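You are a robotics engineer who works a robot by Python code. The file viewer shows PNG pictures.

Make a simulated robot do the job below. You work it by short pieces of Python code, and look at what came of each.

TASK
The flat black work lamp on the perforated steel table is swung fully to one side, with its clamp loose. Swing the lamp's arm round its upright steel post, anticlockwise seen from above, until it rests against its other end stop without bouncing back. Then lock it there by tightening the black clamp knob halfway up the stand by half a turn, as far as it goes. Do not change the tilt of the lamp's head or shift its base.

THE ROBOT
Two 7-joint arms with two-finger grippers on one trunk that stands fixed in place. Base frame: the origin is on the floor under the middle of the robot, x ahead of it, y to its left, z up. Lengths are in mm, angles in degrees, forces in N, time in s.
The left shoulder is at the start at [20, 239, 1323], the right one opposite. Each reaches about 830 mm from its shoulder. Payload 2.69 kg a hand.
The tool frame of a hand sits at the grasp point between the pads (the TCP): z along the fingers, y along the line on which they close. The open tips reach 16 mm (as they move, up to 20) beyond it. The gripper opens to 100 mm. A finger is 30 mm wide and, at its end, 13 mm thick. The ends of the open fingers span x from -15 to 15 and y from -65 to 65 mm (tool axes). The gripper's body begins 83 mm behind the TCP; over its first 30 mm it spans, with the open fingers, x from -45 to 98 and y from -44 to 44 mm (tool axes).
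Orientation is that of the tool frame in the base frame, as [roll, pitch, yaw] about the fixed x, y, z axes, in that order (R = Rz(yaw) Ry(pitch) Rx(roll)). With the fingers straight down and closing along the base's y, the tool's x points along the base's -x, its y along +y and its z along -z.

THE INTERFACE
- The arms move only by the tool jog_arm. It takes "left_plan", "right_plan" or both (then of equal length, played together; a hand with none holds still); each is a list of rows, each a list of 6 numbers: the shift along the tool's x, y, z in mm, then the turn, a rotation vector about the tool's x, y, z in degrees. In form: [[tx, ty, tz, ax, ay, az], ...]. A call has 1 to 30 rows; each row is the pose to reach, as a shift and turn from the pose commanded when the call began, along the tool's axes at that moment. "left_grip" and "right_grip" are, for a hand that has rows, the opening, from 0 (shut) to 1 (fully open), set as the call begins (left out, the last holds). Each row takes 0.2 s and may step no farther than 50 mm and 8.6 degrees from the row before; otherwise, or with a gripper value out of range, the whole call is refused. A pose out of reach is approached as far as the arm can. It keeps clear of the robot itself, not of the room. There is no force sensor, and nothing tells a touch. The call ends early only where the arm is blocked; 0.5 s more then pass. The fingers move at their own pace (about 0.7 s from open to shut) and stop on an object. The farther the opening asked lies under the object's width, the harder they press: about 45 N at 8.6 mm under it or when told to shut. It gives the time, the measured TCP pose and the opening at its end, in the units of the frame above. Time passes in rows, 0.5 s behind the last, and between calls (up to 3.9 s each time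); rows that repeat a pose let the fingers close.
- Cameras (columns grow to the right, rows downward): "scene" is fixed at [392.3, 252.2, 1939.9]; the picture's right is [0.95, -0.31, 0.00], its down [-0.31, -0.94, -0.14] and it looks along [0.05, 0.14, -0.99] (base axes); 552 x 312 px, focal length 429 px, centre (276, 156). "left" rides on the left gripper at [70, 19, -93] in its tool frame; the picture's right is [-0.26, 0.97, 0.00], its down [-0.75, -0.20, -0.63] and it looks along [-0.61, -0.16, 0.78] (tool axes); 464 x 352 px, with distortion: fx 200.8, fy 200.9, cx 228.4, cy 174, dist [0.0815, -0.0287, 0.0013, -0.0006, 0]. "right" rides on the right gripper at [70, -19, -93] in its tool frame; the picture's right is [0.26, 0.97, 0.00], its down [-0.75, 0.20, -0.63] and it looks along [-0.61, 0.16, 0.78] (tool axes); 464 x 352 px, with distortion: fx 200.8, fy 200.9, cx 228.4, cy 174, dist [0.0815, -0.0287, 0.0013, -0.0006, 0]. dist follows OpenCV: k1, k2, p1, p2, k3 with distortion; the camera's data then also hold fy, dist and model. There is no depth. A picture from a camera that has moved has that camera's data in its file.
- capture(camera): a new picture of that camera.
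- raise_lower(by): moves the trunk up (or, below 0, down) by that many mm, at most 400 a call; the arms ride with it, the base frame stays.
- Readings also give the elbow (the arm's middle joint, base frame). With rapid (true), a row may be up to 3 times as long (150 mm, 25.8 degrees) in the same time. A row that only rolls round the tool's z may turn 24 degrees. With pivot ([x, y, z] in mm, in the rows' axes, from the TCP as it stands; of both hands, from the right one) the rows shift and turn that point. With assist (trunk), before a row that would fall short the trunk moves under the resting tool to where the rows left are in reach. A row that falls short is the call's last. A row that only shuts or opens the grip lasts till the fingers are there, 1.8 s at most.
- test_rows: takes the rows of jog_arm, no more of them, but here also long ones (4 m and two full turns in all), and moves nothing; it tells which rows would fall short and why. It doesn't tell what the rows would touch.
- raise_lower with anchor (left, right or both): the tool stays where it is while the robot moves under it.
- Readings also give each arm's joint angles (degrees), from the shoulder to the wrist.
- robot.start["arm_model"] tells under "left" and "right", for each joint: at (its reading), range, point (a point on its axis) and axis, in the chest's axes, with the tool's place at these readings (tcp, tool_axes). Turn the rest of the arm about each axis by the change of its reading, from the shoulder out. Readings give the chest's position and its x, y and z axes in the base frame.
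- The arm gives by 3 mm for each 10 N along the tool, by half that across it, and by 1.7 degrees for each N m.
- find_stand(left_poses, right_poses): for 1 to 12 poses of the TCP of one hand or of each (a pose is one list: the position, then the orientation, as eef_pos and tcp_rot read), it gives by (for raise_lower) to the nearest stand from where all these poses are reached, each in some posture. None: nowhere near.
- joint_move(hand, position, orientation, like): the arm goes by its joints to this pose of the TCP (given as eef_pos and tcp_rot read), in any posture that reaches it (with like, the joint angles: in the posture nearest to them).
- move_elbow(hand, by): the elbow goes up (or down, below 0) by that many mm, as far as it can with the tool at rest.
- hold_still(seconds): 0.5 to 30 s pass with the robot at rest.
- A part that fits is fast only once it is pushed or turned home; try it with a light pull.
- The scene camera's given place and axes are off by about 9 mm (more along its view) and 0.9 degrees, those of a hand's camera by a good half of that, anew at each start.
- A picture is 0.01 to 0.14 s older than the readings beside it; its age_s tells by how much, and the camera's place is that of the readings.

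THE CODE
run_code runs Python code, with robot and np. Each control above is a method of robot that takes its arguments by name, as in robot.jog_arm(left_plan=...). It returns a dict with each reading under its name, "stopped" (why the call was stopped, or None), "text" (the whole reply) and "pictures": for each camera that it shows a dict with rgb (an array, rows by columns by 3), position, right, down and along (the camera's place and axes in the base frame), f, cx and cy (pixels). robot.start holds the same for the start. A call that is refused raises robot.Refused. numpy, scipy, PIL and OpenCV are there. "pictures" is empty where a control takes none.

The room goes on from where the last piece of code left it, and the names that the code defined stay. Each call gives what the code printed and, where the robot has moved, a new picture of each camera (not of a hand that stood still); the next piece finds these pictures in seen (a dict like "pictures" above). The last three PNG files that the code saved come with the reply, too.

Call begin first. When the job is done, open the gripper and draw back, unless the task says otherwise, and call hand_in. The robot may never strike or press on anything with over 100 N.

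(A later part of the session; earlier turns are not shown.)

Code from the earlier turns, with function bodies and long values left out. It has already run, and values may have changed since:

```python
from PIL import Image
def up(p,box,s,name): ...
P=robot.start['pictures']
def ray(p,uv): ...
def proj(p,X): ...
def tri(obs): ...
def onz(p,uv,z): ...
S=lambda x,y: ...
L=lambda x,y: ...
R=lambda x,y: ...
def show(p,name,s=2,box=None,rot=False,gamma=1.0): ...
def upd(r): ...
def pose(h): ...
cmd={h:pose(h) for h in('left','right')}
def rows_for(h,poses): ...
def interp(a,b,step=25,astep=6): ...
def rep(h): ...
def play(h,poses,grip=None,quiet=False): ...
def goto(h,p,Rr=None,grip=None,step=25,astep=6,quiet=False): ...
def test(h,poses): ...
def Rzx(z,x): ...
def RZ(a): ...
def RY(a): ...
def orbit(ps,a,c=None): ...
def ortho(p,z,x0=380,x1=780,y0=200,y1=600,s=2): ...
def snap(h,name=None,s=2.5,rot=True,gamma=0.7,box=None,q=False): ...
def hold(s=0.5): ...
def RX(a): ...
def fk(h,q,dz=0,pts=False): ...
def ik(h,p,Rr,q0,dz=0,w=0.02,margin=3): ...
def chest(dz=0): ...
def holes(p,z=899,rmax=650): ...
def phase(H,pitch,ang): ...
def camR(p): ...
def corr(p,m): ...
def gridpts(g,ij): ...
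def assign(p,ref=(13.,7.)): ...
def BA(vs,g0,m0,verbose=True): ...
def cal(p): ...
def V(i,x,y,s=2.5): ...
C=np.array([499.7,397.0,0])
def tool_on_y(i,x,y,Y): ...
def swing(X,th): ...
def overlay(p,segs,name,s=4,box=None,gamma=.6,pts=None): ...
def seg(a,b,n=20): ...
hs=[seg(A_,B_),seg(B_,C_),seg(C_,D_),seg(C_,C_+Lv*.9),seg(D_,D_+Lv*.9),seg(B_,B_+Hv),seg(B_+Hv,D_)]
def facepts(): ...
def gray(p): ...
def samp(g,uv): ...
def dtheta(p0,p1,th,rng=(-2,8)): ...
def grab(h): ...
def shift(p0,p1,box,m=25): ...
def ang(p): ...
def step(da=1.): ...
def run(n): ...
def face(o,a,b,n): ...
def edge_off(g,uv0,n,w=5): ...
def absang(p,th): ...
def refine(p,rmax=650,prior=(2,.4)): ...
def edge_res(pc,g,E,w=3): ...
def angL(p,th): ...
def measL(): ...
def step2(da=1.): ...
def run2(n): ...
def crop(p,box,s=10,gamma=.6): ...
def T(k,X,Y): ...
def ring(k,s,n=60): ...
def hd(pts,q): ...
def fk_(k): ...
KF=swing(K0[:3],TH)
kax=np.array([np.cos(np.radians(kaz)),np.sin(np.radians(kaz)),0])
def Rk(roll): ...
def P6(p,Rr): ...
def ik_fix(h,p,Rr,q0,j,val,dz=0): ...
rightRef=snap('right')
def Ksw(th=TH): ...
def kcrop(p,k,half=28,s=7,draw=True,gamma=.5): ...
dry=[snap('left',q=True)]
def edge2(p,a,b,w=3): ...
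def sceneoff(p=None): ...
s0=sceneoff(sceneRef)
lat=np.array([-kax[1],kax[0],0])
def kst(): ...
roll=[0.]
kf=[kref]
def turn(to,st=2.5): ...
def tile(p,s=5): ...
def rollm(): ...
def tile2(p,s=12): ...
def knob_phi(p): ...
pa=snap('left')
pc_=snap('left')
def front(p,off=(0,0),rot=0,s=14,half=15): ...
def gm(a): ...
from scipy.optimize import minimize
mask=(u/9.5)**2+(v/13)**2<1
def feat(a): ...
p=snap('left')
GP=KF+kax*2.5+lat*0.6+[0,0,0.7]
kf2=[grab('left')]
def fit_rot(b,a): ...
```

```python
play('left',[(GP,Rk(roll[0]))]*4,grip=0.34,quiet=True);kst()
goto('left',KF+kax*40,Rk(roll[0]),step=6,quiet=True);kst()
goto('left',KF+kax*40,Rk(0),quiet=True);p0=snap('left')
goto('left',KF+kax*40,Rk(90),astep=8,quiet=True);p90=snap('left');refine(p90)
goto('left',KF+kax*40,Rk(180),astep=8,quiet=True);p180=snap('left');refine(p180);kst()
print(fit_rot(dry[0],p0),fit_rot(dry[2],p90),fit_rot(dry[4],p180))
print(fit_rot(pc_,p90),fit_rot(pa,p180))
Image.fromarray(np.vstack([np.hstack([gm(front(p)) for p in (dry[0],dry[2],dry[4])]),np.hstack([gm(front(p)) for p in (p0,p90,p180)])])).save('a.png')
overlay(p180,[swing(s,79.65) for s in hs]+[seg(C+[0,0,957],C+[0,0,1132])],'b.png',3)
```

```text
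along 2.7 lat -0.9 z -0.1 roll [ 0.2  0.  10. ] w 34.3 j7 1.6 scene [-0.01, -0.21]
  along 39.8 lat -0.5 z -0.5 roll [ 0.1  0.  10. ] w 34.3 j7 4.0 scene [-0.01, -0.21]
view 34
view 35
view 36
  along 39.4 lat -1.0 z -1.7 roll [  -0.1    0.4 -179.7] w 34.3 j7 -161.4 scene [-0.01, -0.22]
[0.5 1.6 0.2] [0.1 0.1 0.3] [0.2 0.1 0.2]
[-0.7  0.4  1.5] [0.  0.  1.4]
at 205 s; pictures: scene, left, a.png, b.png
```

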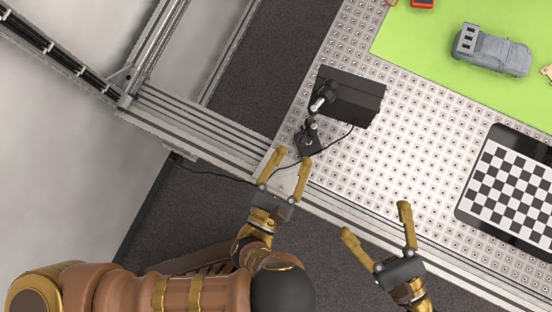

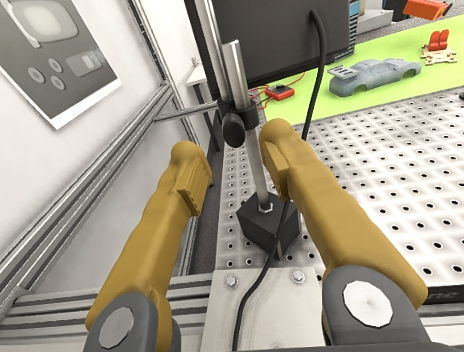

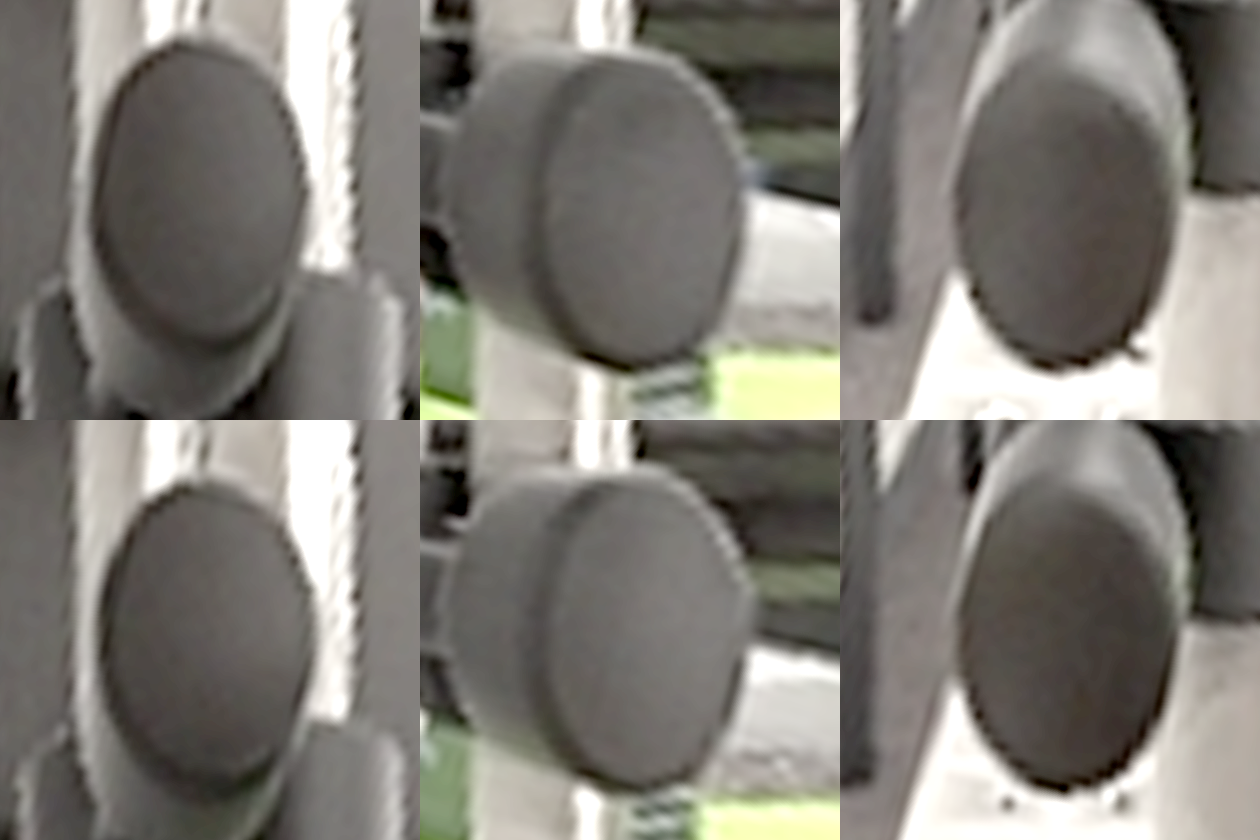

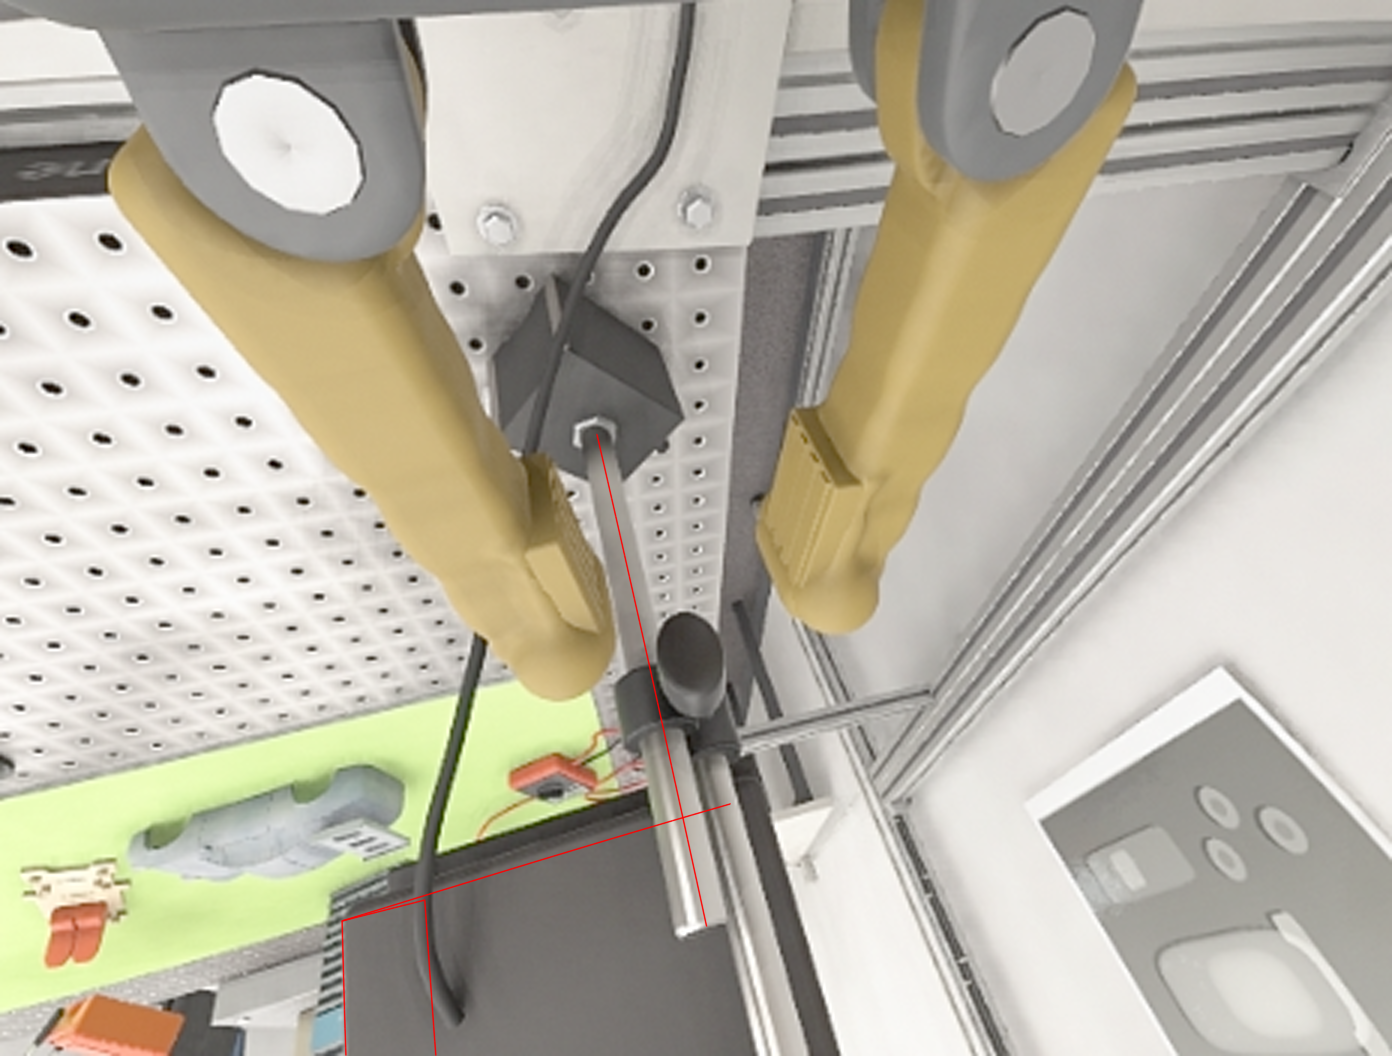

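```python
tp=(KF+kax*115+[0,0,40],Rk(170))
r=test('left',[(KF+kax*80,Rk(175)),tp])
goto('left',KF+kax*80,Rk(175),step=12)
if 'every row' in r['text']: goto('left',*tp,grip=1.0,step=15)
else: play('left',[cmd['left']]*4,grip=1.0)
hold(8)
pr=grab('right');ps=grab('scene');pl=snap('left');print(refine(pl))
print('scene edges',np.round(sceneoff(ps)-s0,2).tolist())
print('right: head corner',np.round(shift(rightRef,pr,(262,130,290,156),4),2).tolist(),np.round(shift(rightRef,pr,(285,82,315,112),4),2).tolist(),'barrel',np.round(shift(rightRef,pr,(226,30,262,70),4),2).tolist(),'base',np.round(shift(rightRef,pr,(168,195,205,224),4),2).tolist())
print('base in scene vs start',np.round(shift(P['scene'],ps,(292,136,312,152),4),2).tolist())
Image.fromarray(np.hstack([crop(p,(280,55,395,195),6)[::-1,::-1] for p in (P['scene'],ps)])).save('a.png')
refine(pr);overlay(pr,[swing(s,79.65) for s in hs]+[seg(C+[0,0,957],C+[0,0,1132])],'b.png',5,(150,20,330,230))
Image.open('b.png').rotate(180).save('b.png')
```

```text
every row is in reach
left t 206.5 pos [ 412.6  322.2 1080.5] rot [ 91.7 -85.3 135. ] w 34.3 err [-1.   1.1 -1.4] [ 0.1  0.3 -0.1] 
  j [ 104.8  -14.6    4.4  124.8   63.9  100.5 -156.4] elbow [ 331.7  155.6 1375.8]
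left t 207.9 pos [ 389.   297.8 1122.4] rot [ 90.1 -80.  136.7] w 100.0 err [-0.7  2.2  0.5] [-0.  0.  0.] 
  j [ 112.   -16.4   11.6  133.    69.5  103.3 -150.8] elbow [ 318.7  141.9 1411.8]
view 37
114
scene edges [-0.01, -0.21]
right: head corner [-0.1, 0.1] [-0.12, 0.1] barrel [-0.19, 0.16] base [-0.08, -0.02]
base in scene vs start [-0.43, 0.84]
at 216 s; pictures: scene, left, a.png, b.png
```

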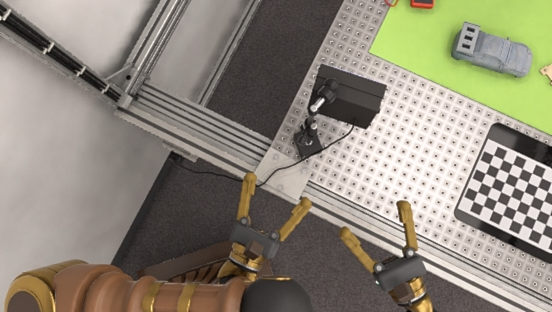

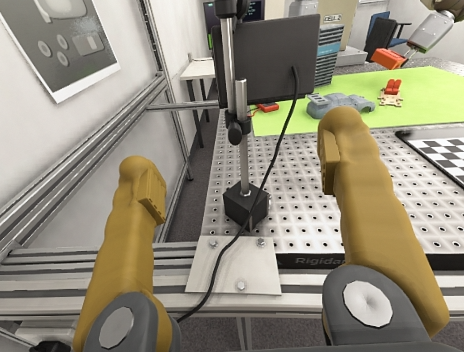

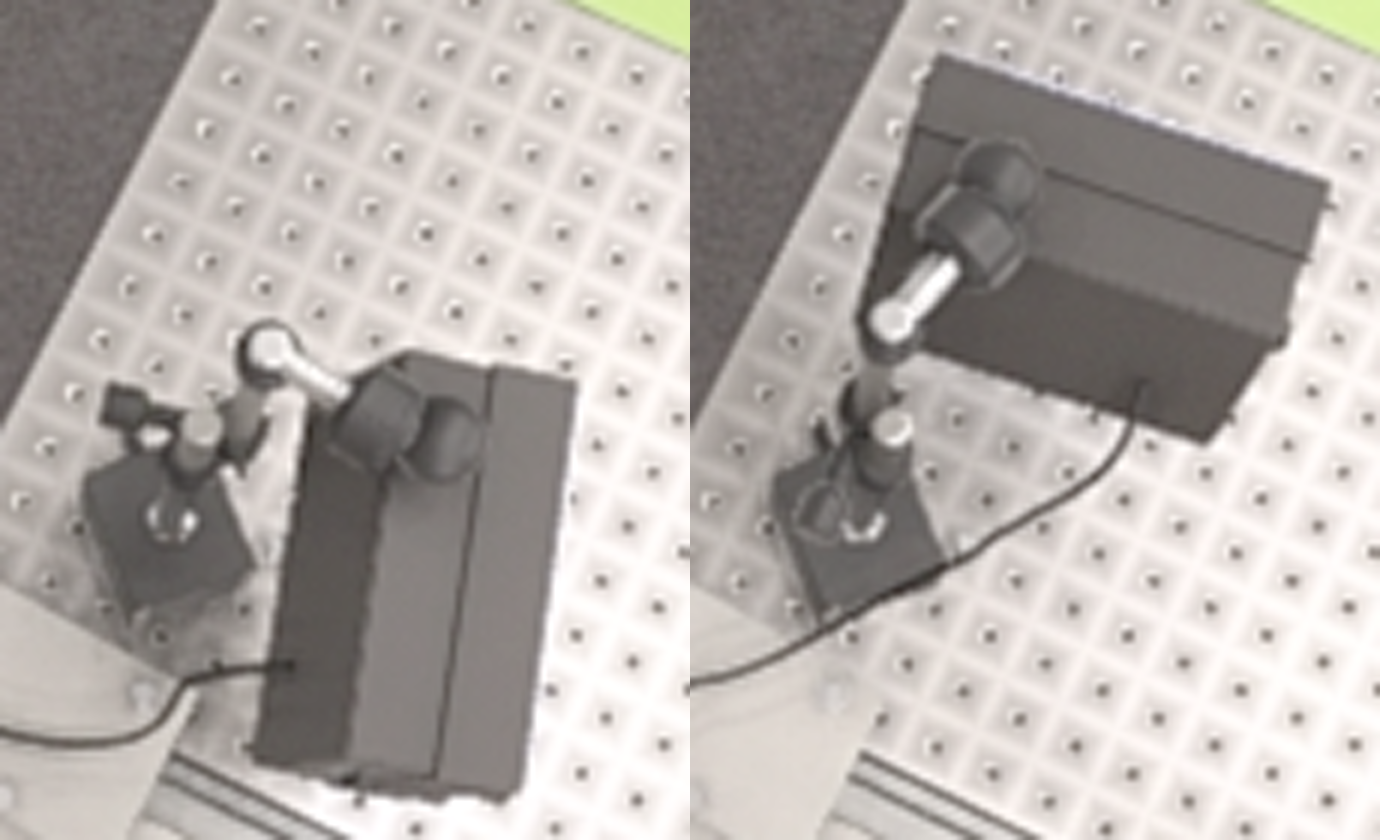

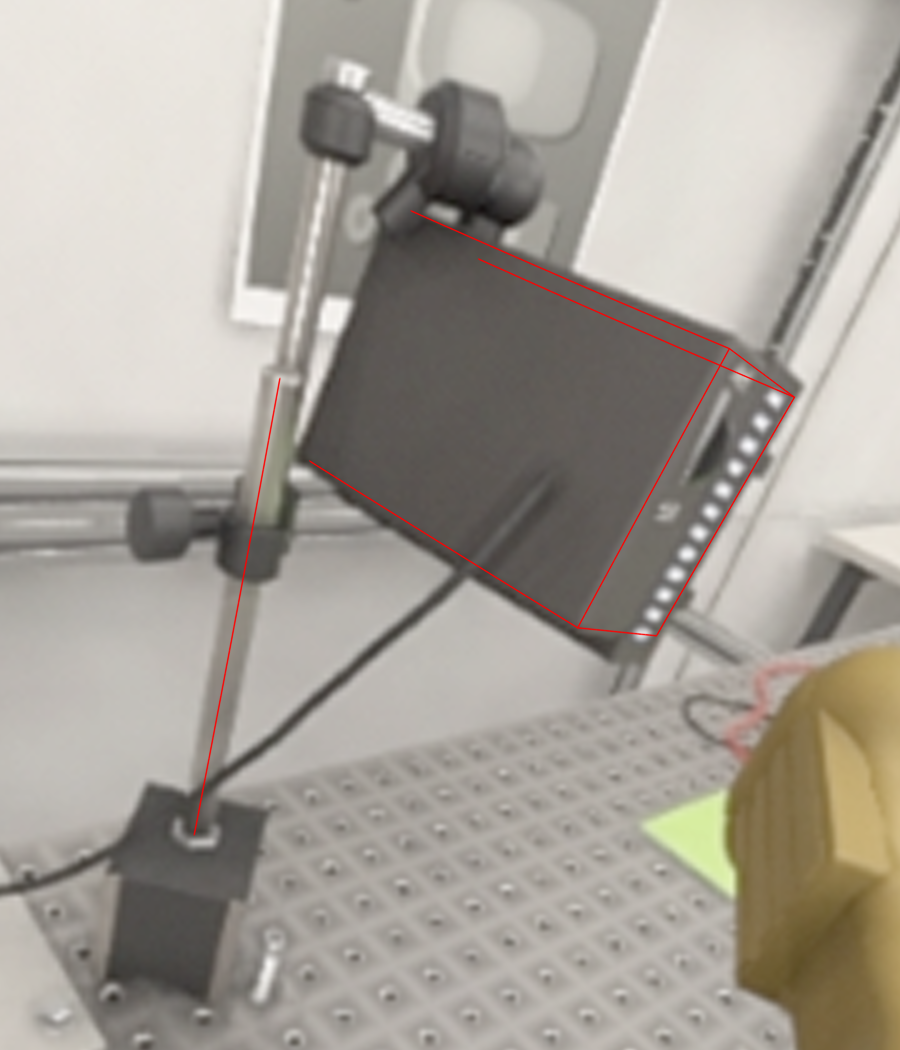

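```python
for e in (((294.5,137.5),(299.5,151)),((316.5,135),(319.5,143))):
    print('base edge px',round(edge2(ps,*e,w=2)-edge2(P['scene'],*e,w=2),2))
tl=(KF+kax*140+[0,0,30],Rzx(-kax+[0,0,-0.35],[0,0,1])*RZ(-20))
r=test('left',[tl])
if 'every row' in r['text']: goto('left',*tl,step=15)
tr=(cmd['right'][0]+[-20,-70,20],cmd['right'][1])
r=test('right',[tr])
if 'every row' in r['text']: goto('right',*tr,step=15)
print(np.round(sceneoff()-s0,2).tolist())
```

```text
base edge px 0.06
base edge px -0.13
every row is in reach
left t 217.4 pos [ 372.3  278.2 1110.1] rot [136.1 -62.6  93.9] w 100.0 err [-0.2  0.8 -1.8] [ 0.1  0.2 -0.3] 
  j [ 121.4   -7.6   21.4  140.9   65.    92.2 -148.6] elbow [ 307.8  183.7 1465.3]
every row is in reach
right t 219.2 pos [ 522.9  116.8 1169.4] rot [ -1.2 -85.2 -82.7] w 100.0 err [-2.1  1.8 -0.6] [0.1 0.1 0.3] 
  j [ 56.1  11.3 120.7  66.2 142.9  52.  -88.7] elbow [ 296.  -276.2 1157.2]
[-0.01, -0.2]
at 219 s; pictures: scene, right, left
```

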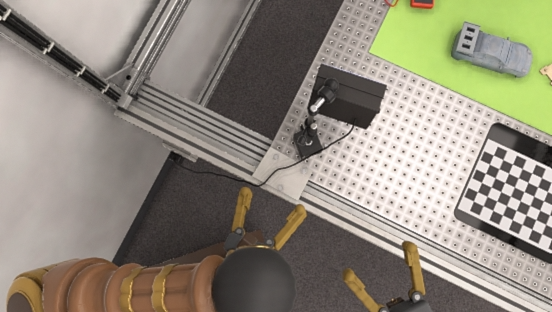

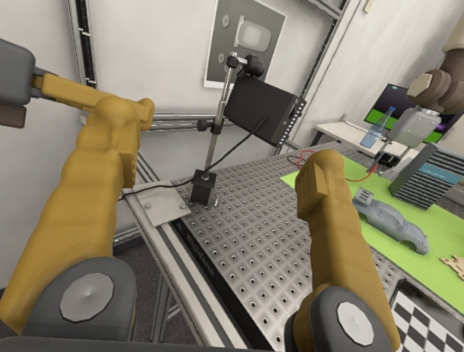

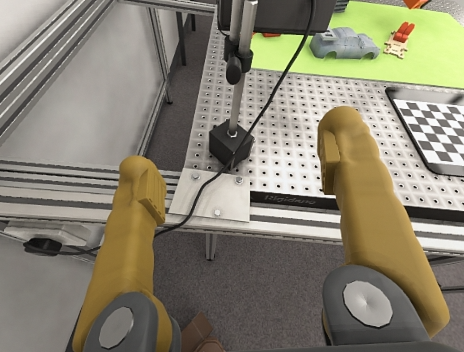

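Request:
hand_in()

```text
Handed in.
```

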